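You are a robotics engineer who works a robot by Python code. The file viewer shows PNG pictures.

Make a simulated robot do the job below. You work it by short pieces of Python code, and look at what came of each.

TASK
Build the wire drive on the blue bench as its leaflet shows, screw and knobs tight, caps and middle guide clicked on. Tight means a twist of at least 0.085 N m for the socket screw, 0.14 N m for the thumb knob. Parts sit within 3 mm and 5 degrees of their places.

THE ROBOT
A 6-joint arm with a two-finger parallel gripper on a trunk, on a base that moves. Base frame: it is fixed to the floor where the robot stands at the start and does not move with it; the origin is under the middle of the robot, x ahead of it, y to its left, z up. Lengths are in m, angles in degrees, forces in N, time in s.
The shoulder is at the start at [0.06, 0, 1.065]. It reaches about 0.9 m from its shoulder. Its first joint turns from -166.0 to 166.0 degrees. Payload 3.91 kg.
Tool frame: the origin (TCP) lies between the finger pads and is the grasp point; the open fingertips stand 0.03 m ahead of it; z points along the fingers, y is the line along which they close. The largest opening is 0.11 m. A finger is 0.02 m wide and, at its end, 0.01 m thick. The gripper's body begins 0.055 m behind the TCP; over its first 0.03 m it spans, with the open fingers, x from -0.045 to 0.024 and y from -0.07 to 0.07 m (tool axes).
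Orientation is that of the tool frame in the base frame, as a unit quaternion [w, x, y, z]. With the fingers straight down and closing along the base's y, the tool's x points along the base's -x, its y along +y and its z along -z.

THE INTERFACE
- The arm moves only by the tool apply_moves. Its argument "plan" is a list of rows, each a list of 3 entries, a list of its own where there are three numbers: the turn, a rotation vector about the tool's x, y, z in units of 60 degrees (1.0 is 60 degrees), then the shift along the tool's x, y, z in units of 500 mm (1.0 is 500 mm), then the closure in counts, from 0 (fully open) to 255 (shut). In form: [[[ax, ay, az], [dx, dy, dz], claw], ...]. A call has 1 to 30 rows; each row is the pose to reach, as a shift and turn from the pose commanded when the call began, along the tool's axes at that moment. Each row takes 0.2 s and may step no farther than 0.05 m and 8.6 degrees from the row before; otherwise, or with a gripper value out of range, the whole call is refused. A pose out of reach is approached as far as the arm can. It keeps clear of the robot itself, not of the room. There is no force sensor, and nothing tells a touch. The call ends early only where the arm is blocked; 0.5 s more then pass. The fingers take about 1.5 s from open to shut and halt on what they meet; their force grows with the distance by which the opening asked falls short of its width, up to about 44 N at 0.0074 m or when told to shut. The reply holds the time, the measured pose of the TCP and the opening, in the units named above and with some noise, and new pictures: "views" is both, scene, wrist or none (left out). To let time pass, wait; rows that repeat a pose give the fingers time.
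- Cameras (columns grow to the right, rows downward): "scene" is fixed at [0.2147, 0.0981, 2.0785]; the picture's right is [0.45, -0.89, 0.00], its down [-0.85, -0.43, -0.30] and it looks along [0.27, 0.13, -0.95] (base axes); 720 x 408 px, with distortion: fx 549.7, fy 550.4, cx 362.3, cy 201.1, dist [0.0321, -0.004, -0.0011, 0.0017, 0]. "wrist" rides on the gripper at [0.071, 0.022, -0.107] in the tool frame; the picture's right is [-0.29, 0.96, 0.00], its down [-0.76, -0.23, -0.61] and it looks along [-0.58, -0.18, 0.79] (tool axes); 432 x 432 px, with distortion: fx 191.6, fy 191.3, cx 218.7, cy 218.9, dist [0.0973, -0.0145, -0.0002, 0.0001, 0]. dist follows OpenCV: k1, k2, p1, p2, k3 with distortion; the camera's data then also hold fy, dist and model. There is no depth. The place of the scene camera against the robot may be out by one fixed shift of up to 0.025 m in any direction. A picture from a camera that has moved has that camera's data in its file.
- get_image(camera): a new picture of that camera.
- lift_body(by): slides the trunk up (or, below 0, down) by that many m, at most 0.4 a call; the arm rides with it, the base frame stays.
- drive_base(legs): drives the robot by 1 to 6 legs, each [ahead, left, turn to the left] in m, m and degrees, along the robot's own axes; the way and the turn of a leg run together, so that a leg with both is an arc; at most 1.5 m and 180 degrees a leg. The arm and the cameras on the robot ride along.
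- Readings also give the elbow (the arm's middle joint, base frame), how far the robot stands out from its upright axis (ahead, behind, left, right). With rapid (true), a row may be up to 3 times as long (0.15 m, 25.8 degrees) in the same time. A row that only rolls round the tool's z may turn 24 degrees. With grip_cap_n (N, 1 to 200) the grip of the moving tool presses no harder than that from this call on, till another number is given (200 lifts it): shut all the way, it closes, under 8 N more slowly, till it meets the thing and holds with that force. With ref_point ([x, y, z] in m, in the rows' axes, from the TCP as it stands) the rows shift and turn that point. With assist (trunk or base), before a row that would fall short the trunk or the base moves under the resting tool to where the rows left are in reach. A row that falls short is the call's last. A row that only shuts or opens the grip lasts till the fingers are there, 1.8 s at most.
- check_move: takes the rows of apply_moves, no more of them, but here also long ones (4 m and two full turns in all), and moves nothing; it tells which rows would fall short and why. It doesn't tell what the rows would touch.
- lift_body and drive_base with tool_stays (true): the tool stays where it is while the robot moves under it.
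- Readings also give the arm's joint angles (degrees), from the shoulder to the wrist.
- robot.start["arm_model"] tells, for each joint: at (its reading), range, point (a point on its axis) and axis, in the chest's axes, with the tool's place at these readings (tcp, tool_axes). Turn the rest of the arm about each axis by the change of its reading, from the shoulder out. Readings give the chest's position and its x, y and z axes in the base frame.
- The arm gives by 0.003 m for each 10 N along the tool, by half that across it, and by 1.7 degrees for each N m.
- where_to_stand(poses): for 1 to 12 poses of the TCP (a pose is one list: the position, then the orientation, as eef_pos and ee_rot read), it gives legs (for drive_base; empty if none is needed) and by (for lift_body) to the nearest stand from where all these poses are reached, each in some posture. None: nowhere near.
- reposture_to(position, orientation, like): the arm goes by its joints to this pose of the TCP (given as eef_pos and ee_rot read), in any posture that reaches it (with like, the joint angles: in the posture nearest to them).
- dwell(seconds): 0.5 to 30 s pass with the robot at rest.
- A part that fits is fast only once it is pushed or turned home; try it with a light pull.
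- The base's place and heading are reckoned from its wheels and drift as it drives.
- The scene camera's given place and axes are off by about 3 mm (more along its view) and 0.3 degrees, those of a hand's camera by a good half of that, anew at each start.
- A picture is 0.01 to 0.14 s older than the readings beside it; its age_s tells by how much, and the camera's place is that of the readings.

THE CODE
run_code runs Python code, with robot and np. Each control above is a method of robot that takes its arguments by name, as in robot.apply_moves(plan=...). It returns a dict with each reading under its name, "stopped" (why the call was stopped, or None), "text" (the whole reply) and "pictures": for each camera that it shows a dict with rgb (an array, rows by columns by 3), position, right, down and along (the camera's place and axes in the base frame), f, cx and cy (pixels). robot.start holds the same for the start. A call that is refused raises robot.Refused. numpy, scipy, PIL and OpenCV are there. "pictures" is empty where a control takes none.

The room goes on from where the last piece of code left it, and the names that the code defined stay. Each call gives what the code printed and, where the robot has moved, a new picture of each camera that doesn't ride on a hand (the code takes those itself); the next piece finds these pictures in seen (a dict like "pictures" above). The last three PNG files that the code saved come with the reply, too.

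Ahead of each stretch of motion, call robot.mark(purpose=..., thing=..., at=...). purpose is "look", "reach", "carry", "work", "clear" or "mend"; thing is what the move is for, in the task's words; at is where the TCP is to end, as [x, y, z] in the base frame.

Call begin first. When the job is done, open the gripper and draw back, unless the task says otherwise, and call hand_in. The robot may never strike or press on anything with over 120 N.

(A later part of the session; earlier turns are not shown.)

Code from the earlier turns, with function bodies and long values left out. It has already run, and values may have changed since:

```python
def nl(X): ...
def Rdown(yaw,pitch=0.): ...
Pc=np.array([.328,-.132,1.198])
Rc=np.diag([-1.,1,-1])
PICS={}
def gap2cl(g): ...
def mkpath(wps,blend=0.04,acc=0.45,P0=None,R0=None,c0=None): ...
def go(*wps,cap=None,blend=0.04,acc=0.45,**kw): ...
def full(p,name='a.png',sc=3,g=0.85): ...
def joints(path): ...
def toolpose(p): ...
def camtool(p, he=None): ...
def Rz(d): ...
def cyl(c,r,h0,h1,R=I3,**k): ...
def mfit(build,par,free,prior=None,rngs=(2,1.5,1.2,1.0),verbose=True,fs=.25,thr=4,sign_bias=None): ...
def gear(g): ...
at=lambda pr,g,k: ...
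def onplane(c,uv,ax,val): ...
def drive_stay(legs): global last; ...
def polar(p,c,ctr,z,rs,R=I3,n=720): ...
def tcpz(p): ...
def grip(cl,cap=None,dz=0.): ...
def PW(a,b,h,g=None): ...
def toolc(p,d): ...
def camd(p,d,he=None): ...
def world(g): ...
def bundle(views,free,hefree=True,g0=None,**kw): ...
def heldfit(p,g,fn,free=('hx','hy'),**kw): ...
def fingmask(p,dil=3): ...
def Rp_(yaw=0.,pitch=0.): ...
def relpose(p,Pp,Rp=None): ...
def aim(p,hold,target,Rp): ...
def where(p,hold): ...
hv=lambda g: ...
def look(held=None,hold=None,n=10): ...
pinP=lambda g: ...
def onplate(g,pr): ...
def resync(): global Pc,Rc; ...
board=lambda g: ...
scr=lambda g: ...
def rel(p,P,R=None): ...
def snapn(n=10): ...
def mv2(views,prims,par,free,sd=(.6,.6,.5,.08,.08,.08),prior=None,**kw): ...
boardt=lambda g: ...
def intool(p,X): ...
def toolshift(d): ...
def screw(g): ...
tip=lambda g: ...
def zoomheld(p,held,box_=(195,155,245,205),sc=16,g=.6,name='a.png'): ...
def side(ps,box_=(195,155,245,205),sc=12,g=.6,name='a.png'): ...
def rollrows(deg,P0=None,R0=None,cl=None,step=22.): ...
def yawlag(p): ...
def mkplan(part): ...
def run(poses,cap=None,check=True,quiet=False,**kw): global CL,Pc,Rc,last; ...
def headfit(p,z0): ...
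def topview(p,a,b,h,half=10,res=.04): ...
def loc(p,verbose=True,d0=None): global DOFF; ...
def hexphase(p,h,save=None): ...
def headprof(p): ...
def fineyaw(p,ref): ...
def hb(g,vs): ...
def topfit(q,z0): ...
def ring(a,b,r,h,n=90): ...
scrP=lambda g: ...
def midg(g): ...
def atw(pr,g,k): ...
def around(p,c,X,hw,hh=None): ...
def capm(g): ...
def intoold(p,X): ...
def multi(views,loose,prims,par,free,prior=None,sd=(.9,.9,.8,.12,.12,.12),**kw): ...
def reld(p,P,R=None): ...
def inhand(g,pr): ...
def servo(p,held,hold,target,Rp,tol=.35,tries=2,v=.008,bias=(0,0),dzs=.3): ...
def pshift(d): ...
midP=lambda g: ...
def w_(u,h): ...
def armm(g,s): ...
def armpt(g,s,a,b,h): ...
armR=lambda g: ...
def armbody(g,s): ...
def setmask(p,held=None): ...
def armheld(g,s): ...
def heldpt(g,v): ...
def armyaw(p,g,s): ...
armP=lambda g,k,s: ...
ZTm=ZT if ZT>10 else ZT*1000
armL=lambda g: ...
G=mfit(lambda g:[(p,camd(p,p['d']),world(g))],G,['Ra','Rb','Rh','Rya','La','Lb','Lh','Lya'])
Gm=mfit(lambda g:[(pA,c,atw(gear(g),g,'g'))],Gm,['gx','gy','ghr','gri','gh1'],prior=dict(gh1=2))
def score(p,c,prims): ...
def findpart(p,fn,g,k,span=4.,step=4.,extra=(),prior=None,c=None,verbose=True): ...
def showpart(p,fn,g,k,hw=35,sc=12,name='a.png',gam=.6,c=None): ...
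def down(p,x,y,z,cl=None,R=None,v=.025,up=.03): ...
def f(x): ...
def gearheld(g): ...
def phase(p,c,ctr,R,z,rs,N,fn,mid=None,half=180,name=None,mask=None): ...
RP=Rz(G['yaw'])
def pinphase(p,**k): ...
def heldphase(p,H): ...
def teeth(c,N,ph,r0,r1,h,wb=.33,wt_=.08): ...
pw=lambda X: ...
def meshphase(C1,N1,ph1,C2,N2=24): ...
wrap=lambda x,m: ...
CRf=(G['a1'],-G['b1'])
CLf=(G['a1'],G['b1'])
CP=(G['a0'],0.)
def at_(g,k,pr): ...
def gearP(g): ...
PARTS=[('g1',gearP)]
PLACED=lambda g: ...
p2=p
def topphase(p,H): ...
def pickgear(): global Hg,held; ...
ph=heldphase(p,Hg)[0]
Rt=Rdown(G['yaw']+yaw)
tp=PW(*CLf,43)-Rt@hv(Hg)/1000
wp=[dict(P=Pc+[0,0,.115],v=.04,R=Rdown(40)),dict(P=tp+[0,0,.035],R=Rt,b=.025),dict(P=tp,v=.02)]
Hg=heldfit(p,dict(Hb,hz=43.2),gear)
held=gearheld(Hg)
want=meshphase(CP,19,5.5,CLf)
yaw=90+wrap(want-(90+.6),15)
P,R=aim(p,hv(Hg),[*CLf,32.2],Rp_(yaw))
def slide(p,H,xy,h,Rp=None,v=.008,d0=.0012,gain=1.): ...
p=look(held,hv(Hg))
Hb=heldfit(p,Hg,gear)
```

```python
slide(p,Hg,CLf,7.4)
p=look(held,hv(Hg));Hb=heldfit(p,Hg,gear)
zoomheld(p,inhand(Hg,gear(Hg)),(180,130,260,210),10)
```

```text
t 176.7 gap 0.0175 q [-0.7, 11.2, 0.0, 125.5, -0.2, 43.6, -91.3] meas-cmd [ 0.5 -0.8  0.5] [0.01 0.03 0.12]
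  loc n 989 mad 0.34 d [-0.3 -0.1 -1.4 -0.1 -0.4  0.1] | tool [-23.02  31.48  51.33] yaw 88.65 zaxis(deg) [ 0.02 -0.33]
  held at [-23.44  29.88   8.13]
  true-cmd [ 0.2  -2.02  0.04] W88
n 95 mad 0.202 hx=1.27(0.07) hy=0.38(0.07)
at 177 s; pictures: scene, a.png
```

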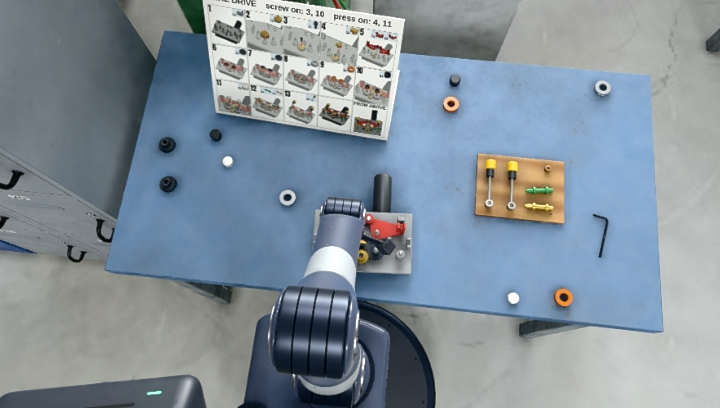

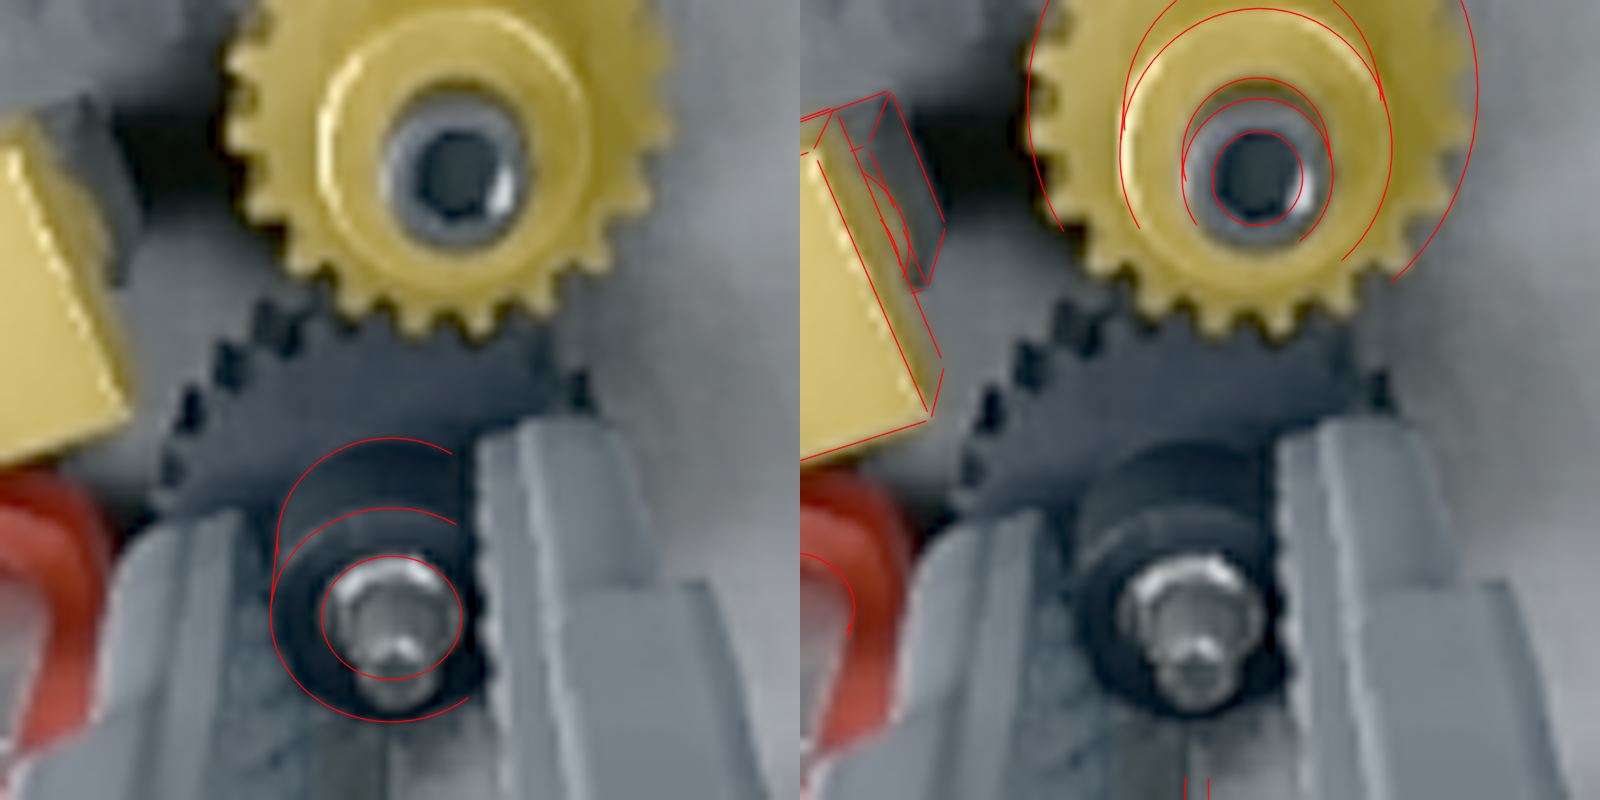

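```python
G.update(g2a=CLf[0],g2b=CLf[1],g2h=7.7);PARTS.append(('g2',gearP))
pL=p
robot.mark(purpose='clear',thing='second black gear',at=list(Pc+[0,0,.05]))
run([(Pc,Rc,gap2cl(.026))],quiet=True)
robot.mark(purpose='reach',thing='third black gear',at=[.389,.704,.902])
wp=[dict(P=Pc+[0,0,.065],v=.035,b=.02),dict(P=[.395,.62,1.01],R=Rdown(110),cl=gap2cl(.034)),dict(P=[.389,.703,.965],R=Rdown(110))]
path=mkpath(wp);J=joints(path);print(len(path),J.min(0).round(0),J.max(0).round(0))
run(path)
p=snapn();g1=findpart(p,gear,dict(Gm,gx=389.3,gy=703.6,zt=ZTm-.8),'g',extra=['ghr','gri'],prior=dict(gh1=1));showpart(p,gear,g1,'g',sc=8);p1=p
```

```text
14 [-50.   3.   0.  58.  -0.  46. -91.   0.] [ -1.  52.   0. 125.   0.  70. -40.   0.]
t 181.0 gap 0.034 q [-49.5, 51.1, 0.0, 59.2, 0.2, 69.8, -40.0] meas-cmd [-1.3 -0.6  0.2] [-0.03  0.16  0.2 ]
  W89 [390.2 702.9 965.9]
n 129 mad 0.119 gx=389.65(0.08) gy=704.53(0.08) ghr=9.11(0.07) gri=5.28(0.09)
at 181 s; pictures: scene, a.png
```

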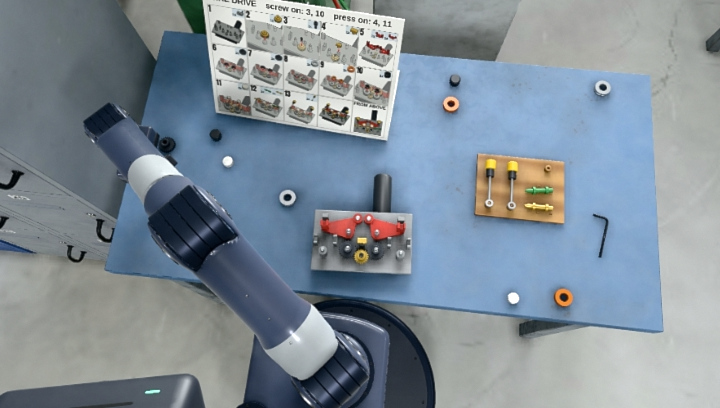

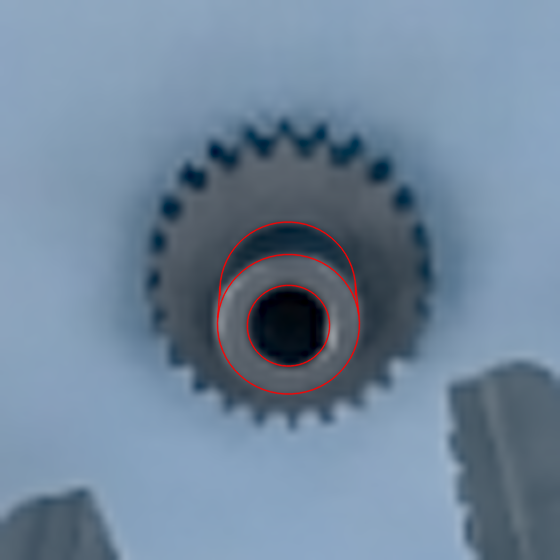

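```python
down(p1,g1['gx'],g1['gy'],902.8,gap2cl(.030))
p=snapn();g2=findpart(p,gear,dict(Gm,gx=g1['gx'],gy=g1['gy'],zt=ZTm),'g',extra=['ghr','gri']);showpart(p,gear,g2,'g',hw=45,sc=6,name='c.png');t_=intool(p,[g2['gx'],g2['gy'],g2['zt']]);print(t_);p2=p
assert abs(t_[0])<3.5 and abs(t_[1])<3 and abs(g2['ghr']-9.2)<.4
p=pickgear();ph=heldphase(p,Hg)[0]
def armpin(k,s): return (Rz(G[k+'ya'])@np.array([G['Apa'],s*G['Apb'],0])+[G[k+'a'],G[k+'b'],0])[:2]
CLa=armpin('L',1);CRa=armpin('R',-1);print(CLa,CRa)
want=meshphase(CLf,24,14.2,CLa);yaw=86+wrap(want-(86+ph),15);print(want,yaw)
robot.mark(purpose='carry',thing='third black gear',at=list(PW(*CLa,8+Hg['hz'])))
Rt=Rdown(G['yaw']+yaw);tp=PW(CLa[0],CLa[1]+1,43.5)-Rt@hv(Hg)/1000
wp=[dict(P=Pc+[0,0,.115],v=.04),dict(P=tp+[0,0,.035],R=Rt,b=.025),dict(P=tp,v=.02)]
run(mkpath(wp))
p=look(held,hv(Hg));Hb=heldfit(p,Hg,gear);print(heldphase(p,Hg),topphase(p,Hg))
zoomheld(p,inhand(Hg,gear(Hg)),(170,90,290,220),7);full(p,'b.png')
```

```text
t 182.2 gap 0.0299 q [-49.7, 56.4, 0.0, 61.0, 0.2, 62.7, -39.9] meas-cmd [-0.4 -0.4  0.3] [-0.28  0.2   0.2 ]
  W90 [388.7 705.2 905. ]
n 116 mad 0.108 gx=388.86(0.06) gy=705.69(0.07) ghr=9.39(0.07) gri=5.43(0.07)
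[-0.3632 -0.5094 44.8649]
t 183.6 gap 0.0174 q [-49.7, 56.2, 0.0, 61.4, 0.2, 62.2, -39.8] meas-cmd [-2.3 -0.7  1.3] [0.16 0.03 0.2 ]
  W91 [388.5 703.5 904.1]
n 82 mad 0.110 hx=-0.26(0.07) hy=0.14(0.10)
hz 44.421434219405455 phase (np.float64(0.019869034940099135), np.float64(9.20421725022485)) (np.float64(14.709550689330332), np.float64(6.0580922763716885))
[13.3767 30.0627] [ 13.6724 -30.583 ]
8.295712316917417 83.27584328197732
t 187.9 gap 0.0174 q [-0.8, 10.9, 0.0, 116.9, 0.1, 52.4, -86.3] meas-cmd [-0.8  0.6 -0.8] [0.07 0.09 0.3 ]
  loc n 1277 mad 0.25 d [ 0.   0.2 -0.1 -0.  -0.2  0. ] | tool [14.28 30.27 87.38] yaw 83.50 zaxis(deg) [0.01 0.02]
  held at [14.17 30.55 42.96]
  true-cmd [ 0.79 -0.53 -0.54] W92
n 74 mad 0.158 hx=-0.37(0.08) hy=0.42(0.10)
(np.float64(14.787803474886143), np.float64(5.612681254508387)) (np.float64(14.80215581377359), np.float64(4.866855670270856))
at 188 s; pictures: scene, c.png, a.png, b.png
```

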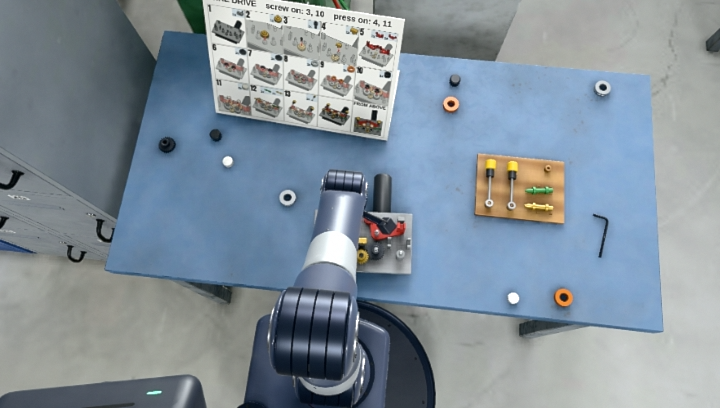

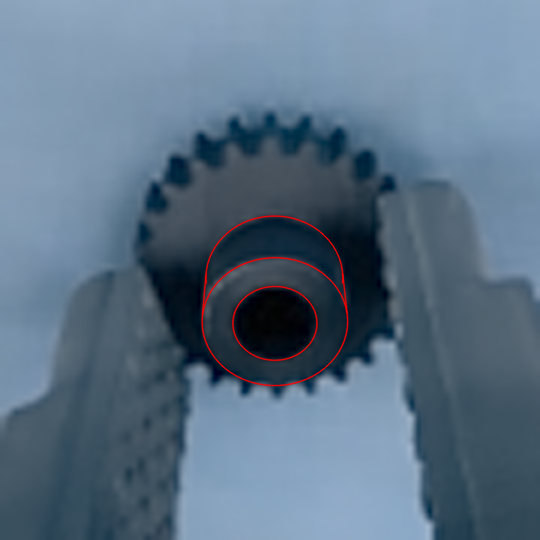

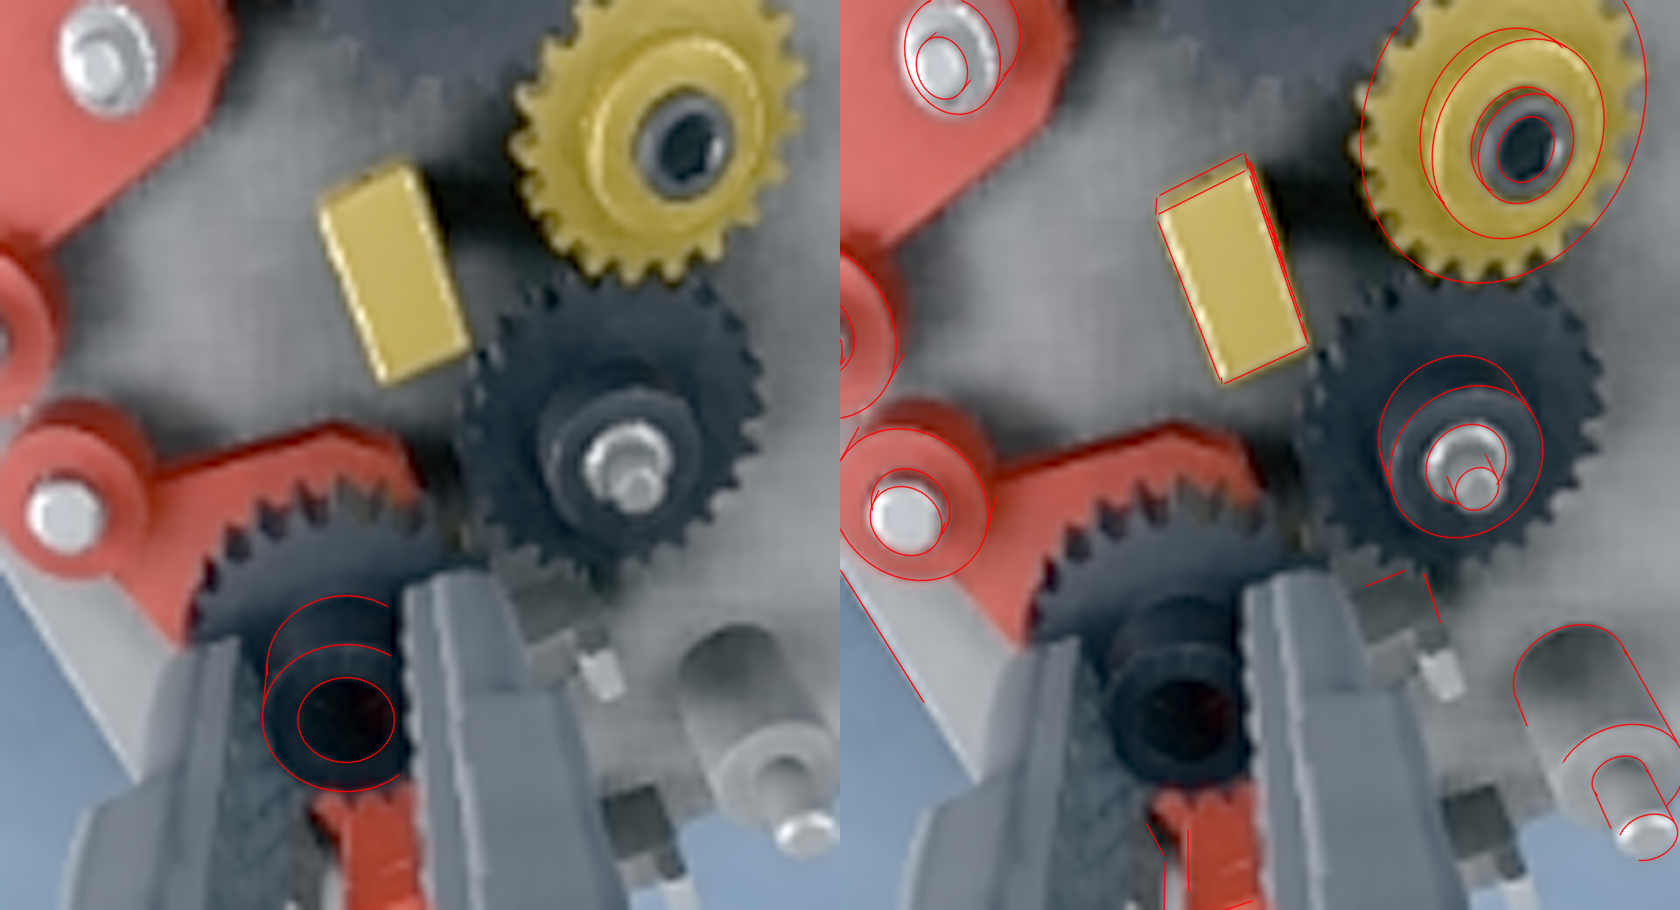

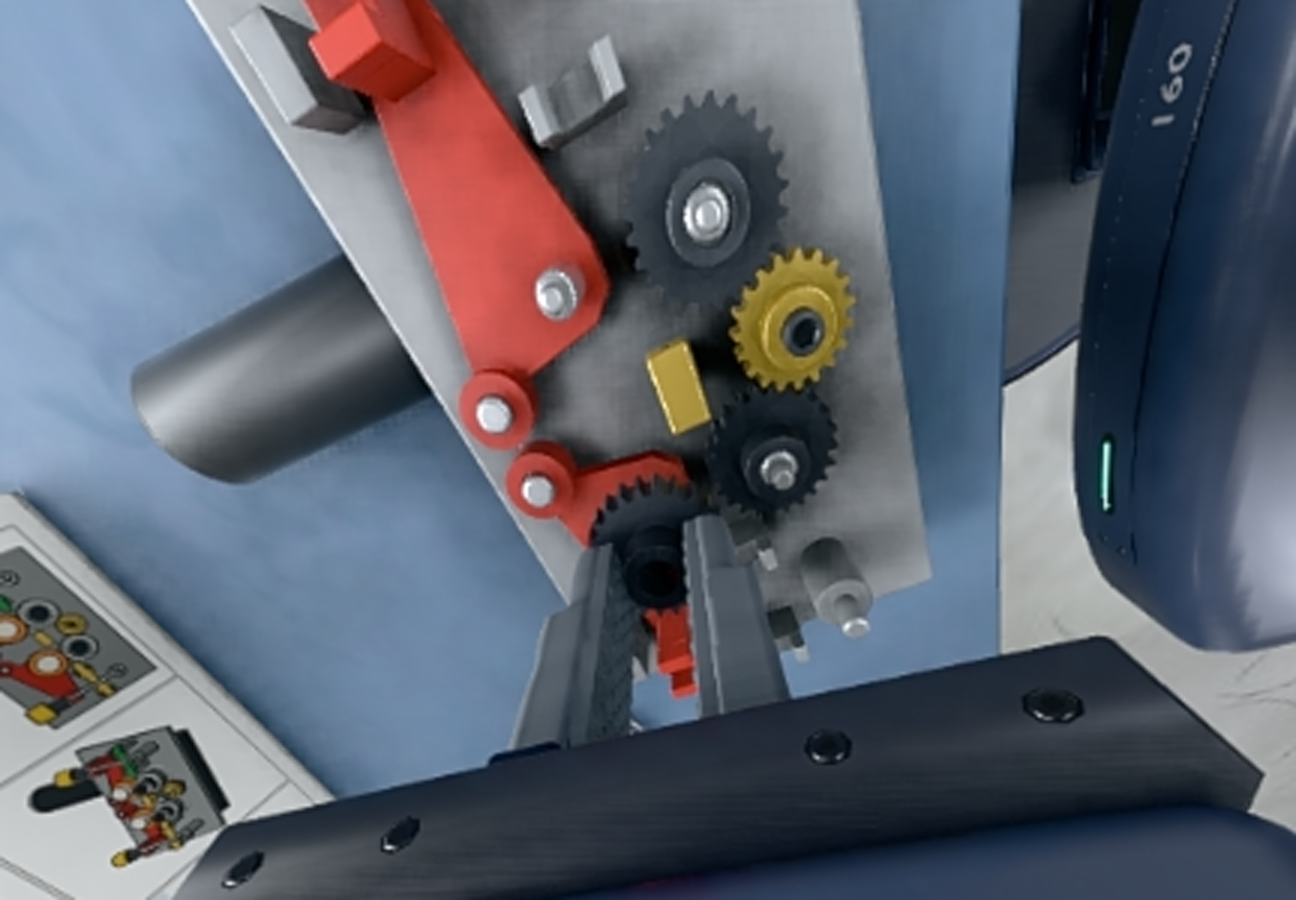

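```python
def gphase(p,C,mid,half=45,h=18.): return phase(p,camd(p,p['d']),PW(C[0],C[1],0)*1000,RP,h,np.arange(17.9,19.3,.2),24,lambda im:-im.mean(-1),mid,half)
print('L',gphase(p,CLf,160),gphase(p,CLf,200,30),'R',gphase(p,CRf,-135),gphase(p,CRf,-90),gphase(PICS['W85'],CRf,-135))
def pinfit(ps,c0):
    f=lambda g:onplate(G,[cyl((g['a'],g['b']),G['Apr'],6.6,G['Aph']-.6),cyl((g['a'],g['b']),G['Asr'],G['Aph']-.6,G['Ash']-.6,use='ts',wt=.6)])
    g=mfit(lambda g:[(q,camd(q,q['d']),f(g)) for q in ps],dict(a=c0[0],b=c0[1]),['a','b']);return np.array([g['a'],g['b']])
for k in ['W73','W77','W78','W85','W86']: print(k,end=' ');pinfit([PICS[k]],CLa)
for k in ['W73','W77','W78','W85','W92']: print(k,end=' ');pinfit([PICS[k]],CRa)
```

```text
L (np.float64(14.226582618977929), np.float64(10.235611966524672)) (np.float64(3.4056739811685386), np.float64(2.475214870404712)) R (np.float64(5.2529218082517835), np.float64(11.323741178022855)) (np.float64(5.3744211349433995), np.float64(7.938195594470552)) (np.float64(4.856561096496657), np.float64(7.569215485556477))
W73 n 92 mad 0.136 a=13.47(0.13) b=30.32(0.09)
W77 n 101 mad 0.146 a=13.87(0.06) b=30.20(0.05)
W78 n 100 mad 0.168 a=13.94(0.06) b=30.21(0.06)
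W85 n 90 mad 0.165 a=14.19(0.12) b=30.31(0.13)
W86 n 91 mad 0.189 a=14.24(0.11) b=30.37(0.11)
W73 n 97 mad 0.083 a=13.80(0.12) b=-30.77(0.12)
W77 n 99 mad 0.123 a=14.22(0.08) b=-30.95(0.10)
W78 n 96 mad 0.108 a=14.13(0.07) b=-30.93(0.10)
W85 n 94 mad 0.179 a=14.22(0.08) b=-30.39(0.05)
W92 n 95 mad 0.178 a=14.27(0.07) b=-30.60(0.06)
at 188 s; pictures: none, as the robot has not moved
```

```python
CLa=np.array([14.0,30.25]);CRa=np.array([14.2,-30.65])
Hg=heldfit(p,dict(Hb,hz=43.9),gear);held=gearheld(Hg)
want=meshphase(CLf,24,14.2,CLa);yaw=86+wrap(want-(86+14.85),15);print(want,yaw)
P,R=aim(p,hv(Hg),[*CLa,31.5],Rp_(yaw))
go(dict(P=P+[0,0,.005],R=R,v=.01,b=.003),dict(P=P,v=.008))
p=look(held,hv(Hg))
assert np.linalg.norm(where(p,hv(Hg))[:2]-CLa)<1.0
slide(p,Hg,CLa,19.5)
p=look(held,hv(Hg));Hb=heldfit(p,Hg,gear)
print(gphase(p,CLf,160),(p['yawp']+14.85)%15,want)
zoomheld(p,inhand(Hg,gear(Hg)),(180,130,290,220),8)
```

```text
n 75 mad 0.148 hx=-0.12(0.08) hy=0.55(0.10)
8.867650770766716 84.01765077076672
t 188.8 gap 0.0174 q [-0.5, 12.4, 0.0, 117.7, 0.0, 50.0, -87.0] meas-cmd [ 0.  -1.  -0.4] [-0.09  0.23  0.13]
  loc n 1221 mad 0.28 d [-1.   1.1 -0.7 -0.  -0.2  0.1] | tool [14.13 29.1  76.07] yaw 84.03 zaxis(deg) [-0.02 -0.05]
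  held at [13.58 29.24 32.17]
  true-cmd [ 0.38 -1.5   0.14] W93
Traceback (most recent call last):
  File "code127", line 7, in <module>
    assert np.linalg.norm(where(p,hv(Hg))[:2]-CLa)<1.0
           ^^^^^^^^^^^^^^^^^^^^^^^^^^^^^^^^^^^^^^^^^^^
AssertionError
at 189 s; pictures: scene
```

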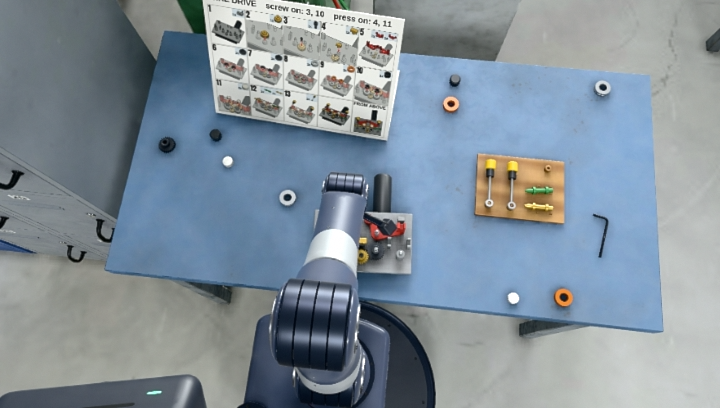

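```python
slide(p,Hg,CLa,19.8,d0=.0008)
p=look(held,hv(Hg));Hb=heldfit(p,Hg,gear)
print(gphase(p,CLf,160),(p['yawp']+14.85)%15,want)
zoomheld(p,inhand(Hg,gear(Hg)),(180,130,290,220),8)
```

```text
t 189.8 gap 0.0174 q [-0.7, 14.5, 0.0, 118.6, 0.1, 47.0, -86.8] meas-cmd [ 0.5 -1.5 -1.5] [-0.09  0.23  0.13]
  loc n 1134 mad 0.32 d [ 0.2 -0.9 -0.8 -0.1 -0.1  0.2] | tool [14.49 30.24 61.96] yaw 84.05 zaxis(deg) [-0.06 -0.1 ]
  held at [13.9  30.34 18.06]
  true-cmd [ 0.32 -1.37 -1.61] W94
n 81 mad 0.206 hx=-0.23(0.08) hy=0.45(0.09)
(np.float64(14.266016826732066), np.float64(11.814010410363505)) 8.896546412788766 8.867650770766716
at 190 s; pictures: scene, a.png
```

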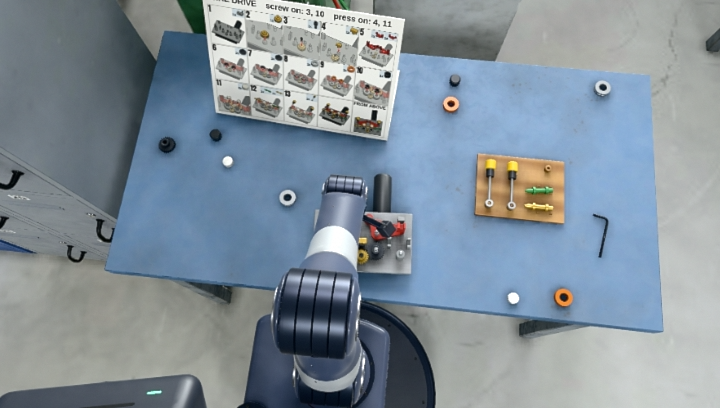

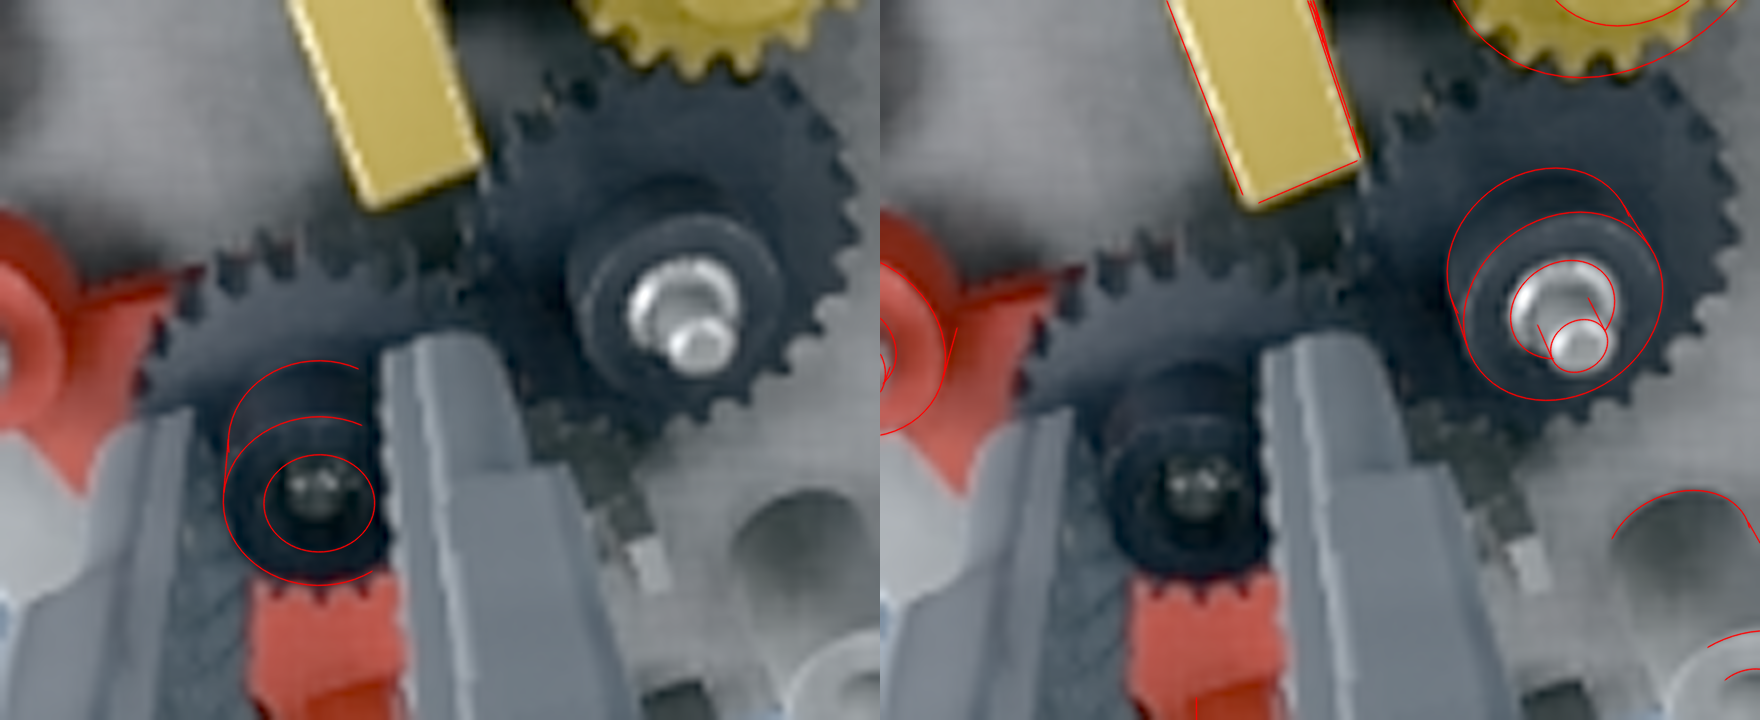

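```python
slide(p,Hg,CLa,6.8)
p=look(held,hv(Hg));Hb=heldfit(p,Hg,gear)
print(gphase(p,CLf,160))
zoomheld(p,inhand(Hg,gear(Hg)),(180,130,290,220),8)
```

```text
t 190.5 gap 0.0174 q [-0.9, 16.1, 0.0, 119.1, 0.0, 45.0, -86.6] meas-cmd [ 0.2 -0.4 -0.2] [-0.09  0.23  0.13]
  loc n 1069 mad 0.33 d [-1.5  0.7 -0.6 -0.1 -0.1  0.1] | tool [15.02 31.04 51.87] yaw 84.01 zaxis(deg) [-0.05 -0.14]
  held at [14.44 31.1   7.97]
  true-cmd [ 0.76 -0.49 -0.44] W95
n 83 mad 0.143 hx=-0.17(0.07) hy=0.27(0.08)
(np.float64(14.456673791124235), np.float64(9.316906862323966))
at 191 s; pictures: scene, a.png
```

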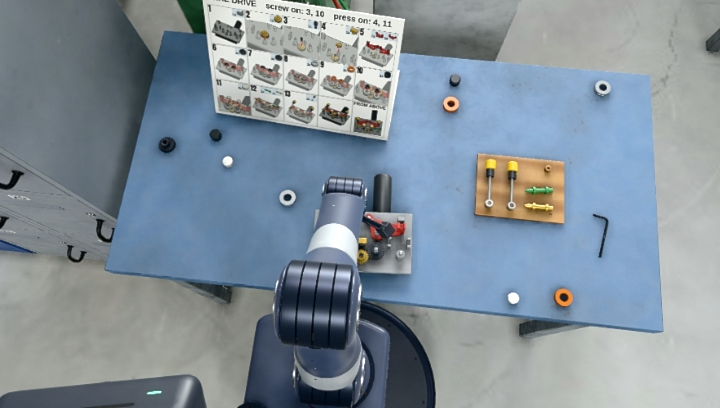

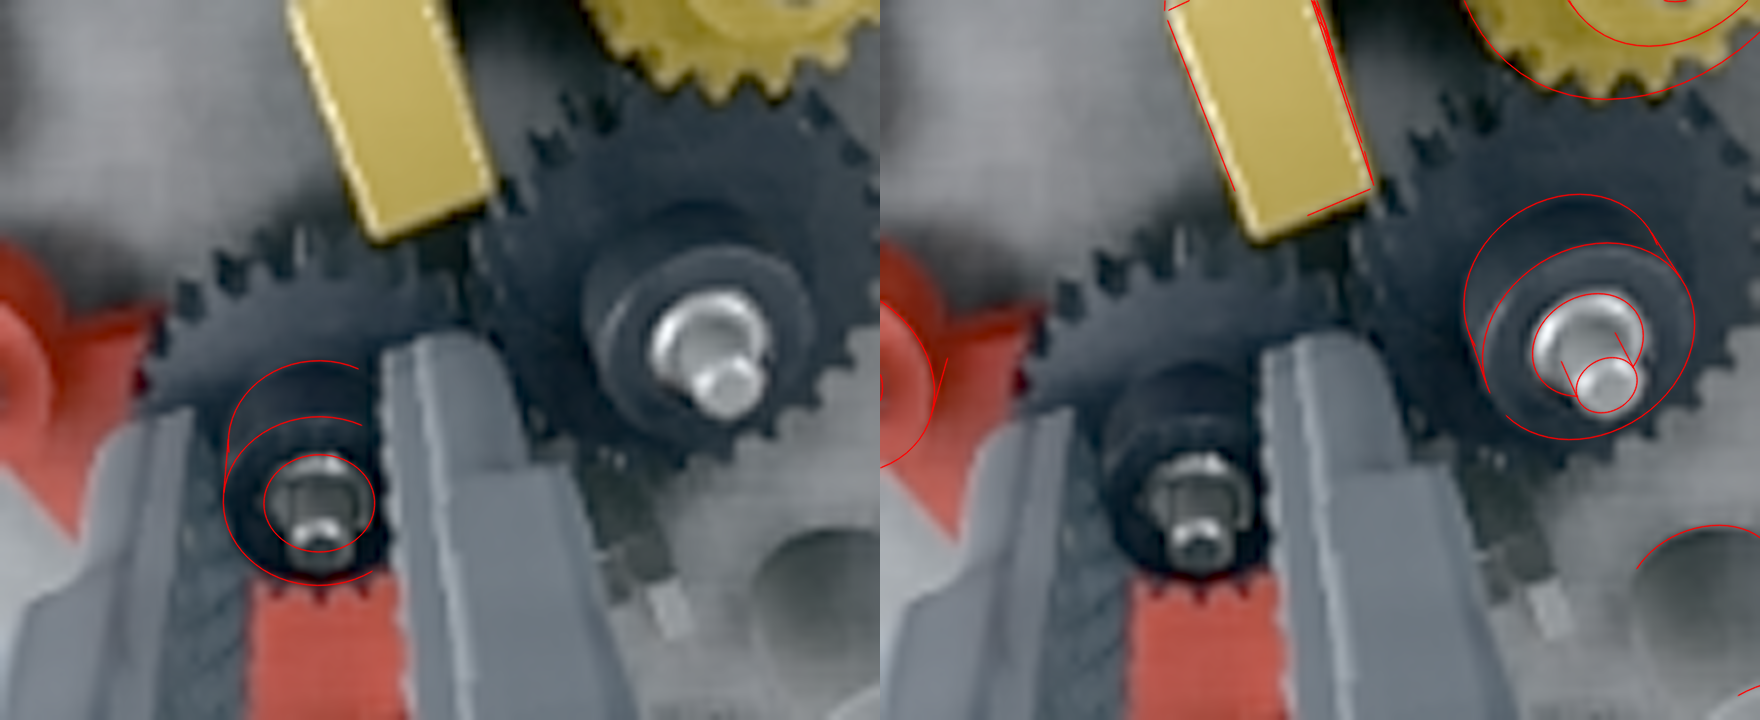

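```python
G.update(g3a=14.2,g3b=30.6,g3h=7.4);PARTS.append(('g3',gearP))
robot.mark(purpose='clear',thing='third black gear',at=list(Pc+[0,0,.05]))
run([(Pc,Rc,gap2cl(.024))],quiet=True)
robot.mark(purpose='reach',thing='fourth black gear',at=[.469,.759,.902])
wp=[dict(P=Pc+[0,0,.065],v=.035,b=.02),dict(P=[.462,.67,1.0],R=Rdown(50),cl=gap2cl(.034)),dict(P=[.470,.759,.96],R=Rdown(35))]
path=mkpath(wp);J=joints(path);print(len(path),J.min(0).round(0),J.max(0).round(0))
run(path)
p=snapn();g1=findpart(p,gear,dict(Gm,gx=470.,gy=759.,zt=ZTm-.8),'g',extra=['ghr','gri'],prior=dict(gh1=1));showpart(p,gear,g1,'g',sc=8);p1=p
```

```text
15 [-45.   8.   0.  29.  -0.  47. -86.   0.] [ -1.  67.   0. 119.   0.  83.  30.   0.]
t 195.3 gap 0.0333 q [-44.6, 66.6, 0.0, 30.0, 0.1, 83.6, 29.9] meas-cmd [-0.2 -0.1  2.6] [-0.18  0.18  0.28]
  W96 [470.  759.4 962.9]
n 121 mad 0.134 gx=471.42(0.09) gy=760.48(0.09) ghr=9.15(0.08) gri=5.37(0.10)
at 195 s; pictures: scene, a.png
```

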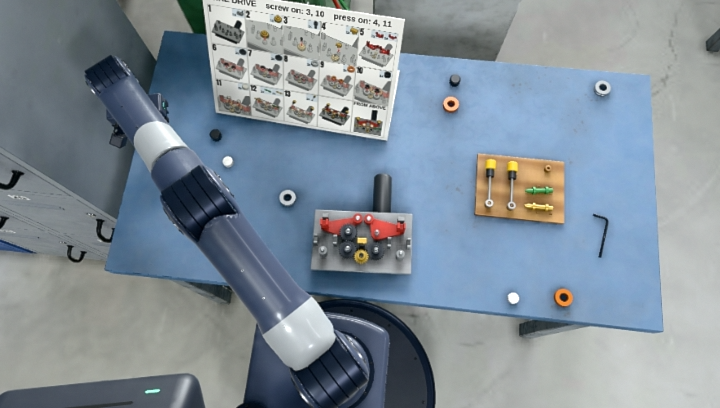

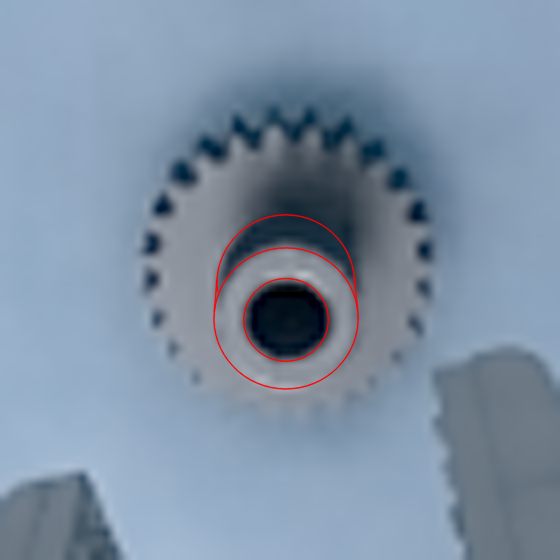

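```python
down(p1,g1['gx'],g1['gy'],901.8,gap2cl(.030))
p=snapn();g2=findpart(p,gear,dict(Gm,gx=g1['gx'],gy=g1['gy'],zt=ZTm),'g',extra=['ghr','gri']);showpart(p,gear,g2,'g',hw=45,sc=6,name='c.png');t_=intool(p,[g2['gx'],g2['gy'],g2['zt']]);print(t_);p2=p
assert abs(t_[0])<3.5 and abs(t_[1])<3 and abs(g2['ghr']-9.2)<.4
p=pickgear();ph=heldphase(p,Hg)[0]
want=meshphase(CRf,24,5.2,CRa);yaw=-86+wrap(want-(-86+ph),15);print(want,yaw)
robot.mark(purpose='carry',thing='fourth black gear',at=list(PW(*CRa,8+Hg['hz'])))
Rt=Rdown(G['yaw']+yaw);tp=PW(CRa[0],CRa[1]+1,43.5)-Rt@hv(Hg)/1000
wp=[dict(P=Pc+[0,0,.05],v=.04,b=.025),dict(P=[.475,.60,1.02],R=Rdown(10)),dict(P=tp+[0,0,.035],R=Rt,b=.025),dict(P=tp,v=.02)]
run(mkpath(wp))
p=look(held,hv(Hg));Hb=heldfit(p,Hg,gear);print(heldphase(p,Hg),topphase(p,Hg),'front',gphase(p,CRf,-160),gphase(p,CRf,-135))
zoomheld(p,inhand(Hg,gear(Hg)),(140,90,260,220),7);full(p,'b.png')
```

```text
t 196.4 gap 0.0295 q [-44.6, 70.8, 0.0, 32.1, 0.1, 77.3, 29.9] meas-cmd [-2.   0.6  0.3] [-0.29  0.15  0.28]
  W97 [471.  760.2 901.6]
n 109 mad 0.178 gx=470.82(0.07) gy=759.78(0.06) ghr=9.07(0.06) gri=5.41(0.08)
[ 0.1452 -0.0593 41.4727]
t 197.6 gap 0.0176 q [-44.6, 70.5, 0.0, 32.6, 0.1, 76.8, 29.9] meas-cmd [-1.2 -0.4  1.4] [-0.03  0.11  0.28]
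  W98 [470.5 760.8 903.3]
n 83 mad 0.225 hx=0.37(0.08) hy=0.04(0.08)
hz 42.33858540266567 phase (np.float64(3.7491306698952482), np.float64(8.916607965460482)) (np.float64(4.014652744768271), np.float64(3.2239606754332475))
0.5204804462838695 -93.22865022361138
t 202.3 gap 0.0176 q [11.5, 12.4, 0.0, 115.5, 0.2, 52.0, 77.8] meas-cmd [ 0.8 -0.8 -0.1] [ 0.09 -0.06  0.27]
  loc n 1206 mad 0.27 d [ 0.2 -0.2 -1.   0.2  0.2  0.1] | tool [ 14.32 -31.93  85.63] yaw -92.91 zaxis(deg) [0.02 0.25]
  held at [ 14.39 -31.37  43.29]
  true-cmd [ 0.18 -1.91 -0.21] W99
n 72 mad 0.119 hx=0.70(0.08) hy=0.21(0.09)
(np.float64(3.294127611819986), np.float64(8.606480246408259)) (np.float64(3.7952915965571616), np.float64(3.606394989221901)) front (np.float64(5.151541924968019), np.float64(15.822543330195797)) (np.float64(4.8651536067614956), np.float64(18.067407777524824))
at 202 s; pictures: scene, c.png, a.png, b.png
```

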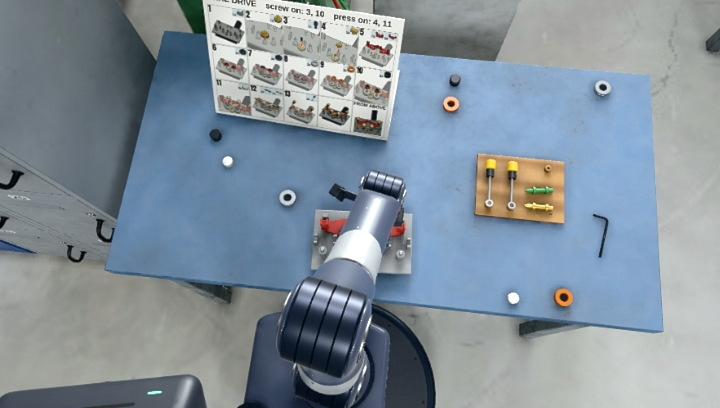

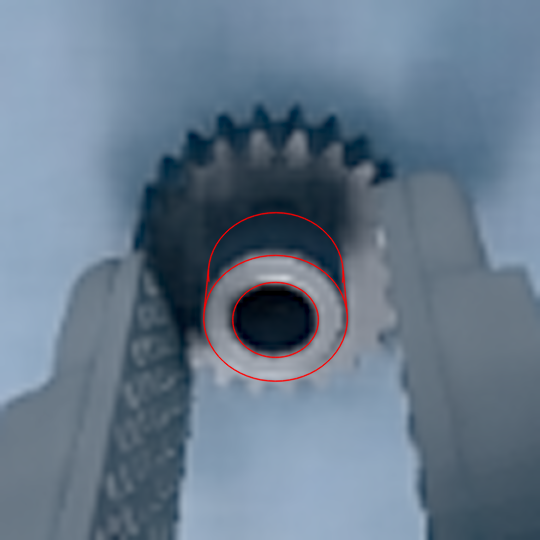

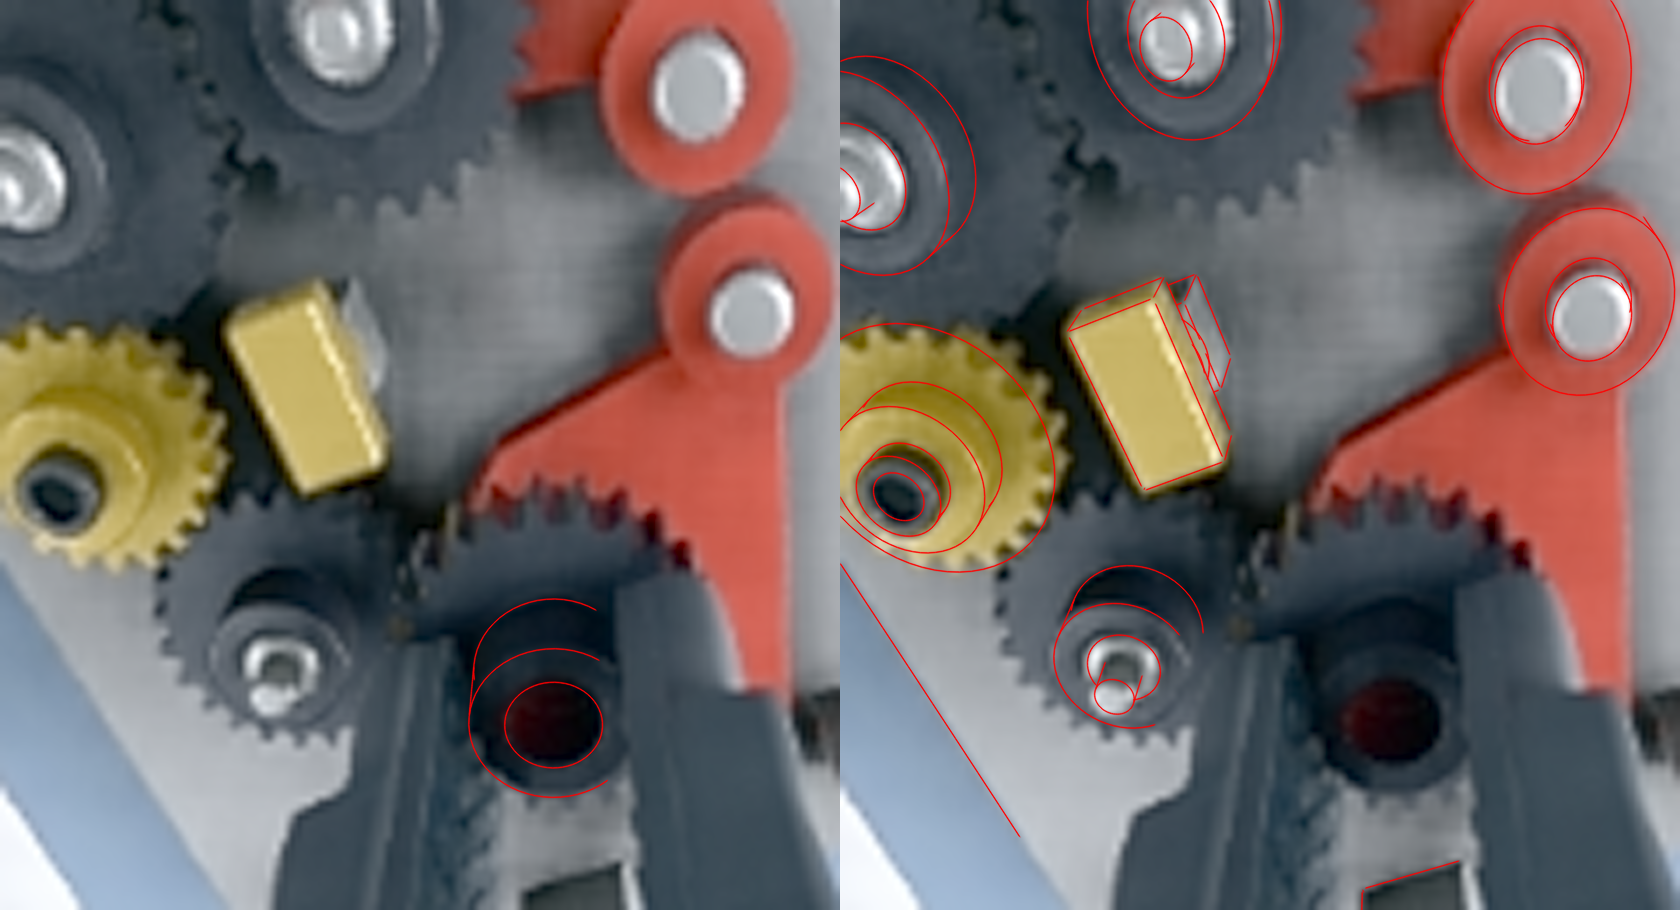

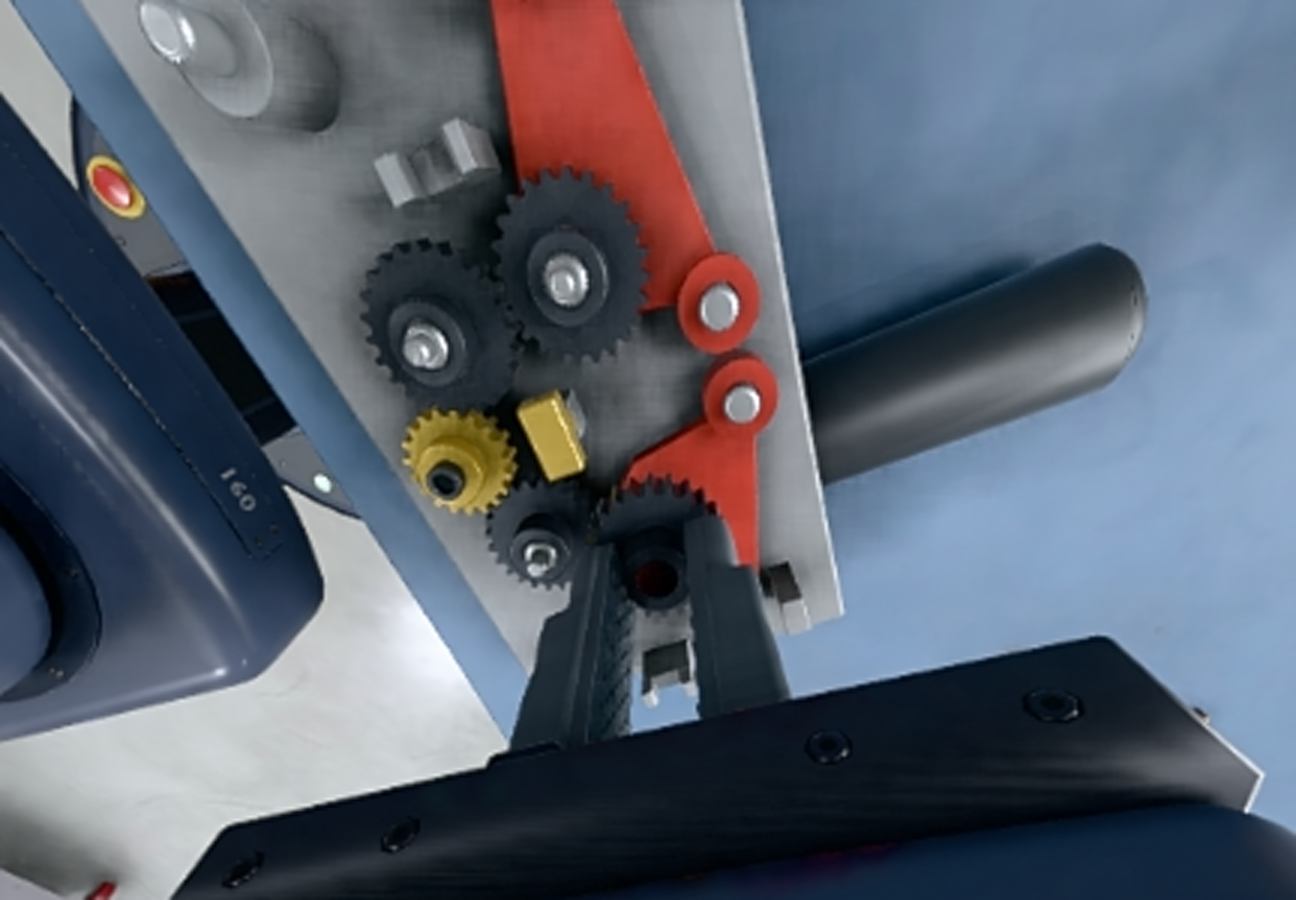

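```python
Hg=Hb;held=gearheld(Hg)
want=meshphase(CRf,24,5.1,CRa);yaw=-90+wrap(want-(-90+3.6),15);print(want,yaw)
P,R=aim(p,hv(Hg),[*CRa,32.],Rp_(yaw))
go(dict(P=P+[0,0,.005],R=R,v=.01,b=.003),dict(P=P,v=.008))
p=look(held,hv(Hg))
assert np.linalg.norm(where(p,hv(Hg))[:2]-CRa)<1.4
slide(p,Hg,CRa,20.,d0=.0008)
p=look(held,hv(Hg));Hb=heldfit(p,Hg,gear)
print(gphase(p,CRf,-160),(p['yawp']+3.6)%15,want)
zoomheld(p,inhand(Hg,gear(Hg)),(150,130,260,220),8)
```

```text
0.6204804462838638 -92.97951955371613
t 203.0 gap 0.0176 q [10.8, 13.7, 0.0, 116.6, -0.4, 49.5, 78.9] meas-cmd [-1.3  0.5 -1.2] [-0.14 -0.07  0.34]
  loc n 1115 mad 0.29 d [-0.   0.1  0.1  0.1  0.1  0.1] | tool [ 13.19 -29.79  74.03] yaw -92.89 zaxis(deg) [-0.   -0.17]
  held at [ 13.43 -29.23  31.69]
  true-cmd [-0.59 -0.36 -0.52] W100
Traceback (most recent call last):
  File "code132", line 6, in <module>
    assert np.linalg.norm(where(p,hv(Hg))[:2]-CRa)<1.4
           ^^^^^^^^^^^^^^^^^^^^^^^^^^^^^^^^^^^^^^^^^^^
AssertionError
at 203 s; pictures: scene
```

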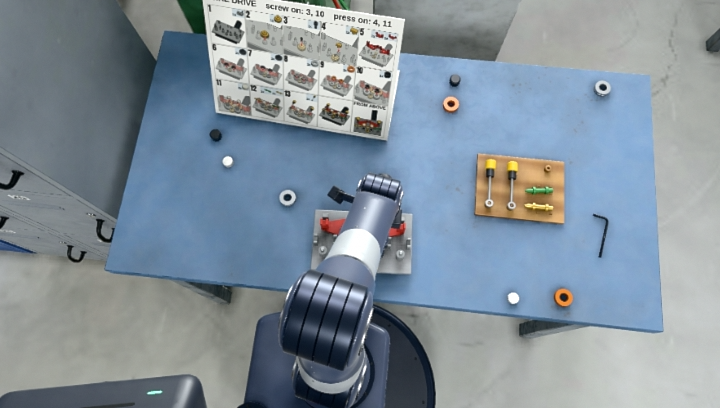

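```python
slide(p,Hg,CRa,30.8,d0=.0005,gain=.8)
p=look(held,hv(Hg))
assert np.linalg.norm(where(p,hv(Hg))[:2]-CRa)<1.0
slide(p,Hg,CRa,20.,d0=.0008,gain=.8)
p=look(held,hv(Hg));Hb=heldfit(p,Hg,gear)
print(gphase(p,CRf,-160),(p['yawp']+3.6)%15,want)
zoomheld(p,inhand(Hg,gear(Hg)),(150,130,260,220),8)
```

```text
t 203.5 gap 0.0176 q [11.1, 14.0, 0.0, 116.4, -0.4, 49.4, 78.6] meas-cmd [ 0.9 -0.8  0.2] [-0.02 -0.3   0.34]
  loc n 1103 mad 0.28 d [ 1.  -0.   0.4  0.2  0.2  0. ] | tool [ 14.69 -31.63  73.55] yaw -92.91 zaxis(deg) [-0.   -0.13]
  held at [ 14.93 -31.04  31.21]
  true-cmd [ 0.3  -1.07 -0.11] W101
t 204.2 gap 0.0176 q [11.1, 15.6, 0.0, 117.1, -0.4, 47.1, 78.5] meas-cmd [ 2.1 -0.8 -0.2] [-0.11 -0.23  0.34]
  loc n 1068 mad 0.28 d [-0.3 -0.1 -0.4  0.1  0.3  0. ] | tool [ 14.72 -31.86  62.47] yaw -92.96 zaxis(deg) [-0.15 -0.27]
  held at [ 14.85 -31.37  20.13]
  true-cmd [ 0.91 -1.61  0.02] W102
n 70 mad 0.108 hx=0.66(0.08) hy=0.19(0.10)
(np.float64(4.870103367588872), np.float64(13.244036436927074)) 0.6412483692800208 0.6204804462838638
at 204 s; pictures: scene, a.png
```

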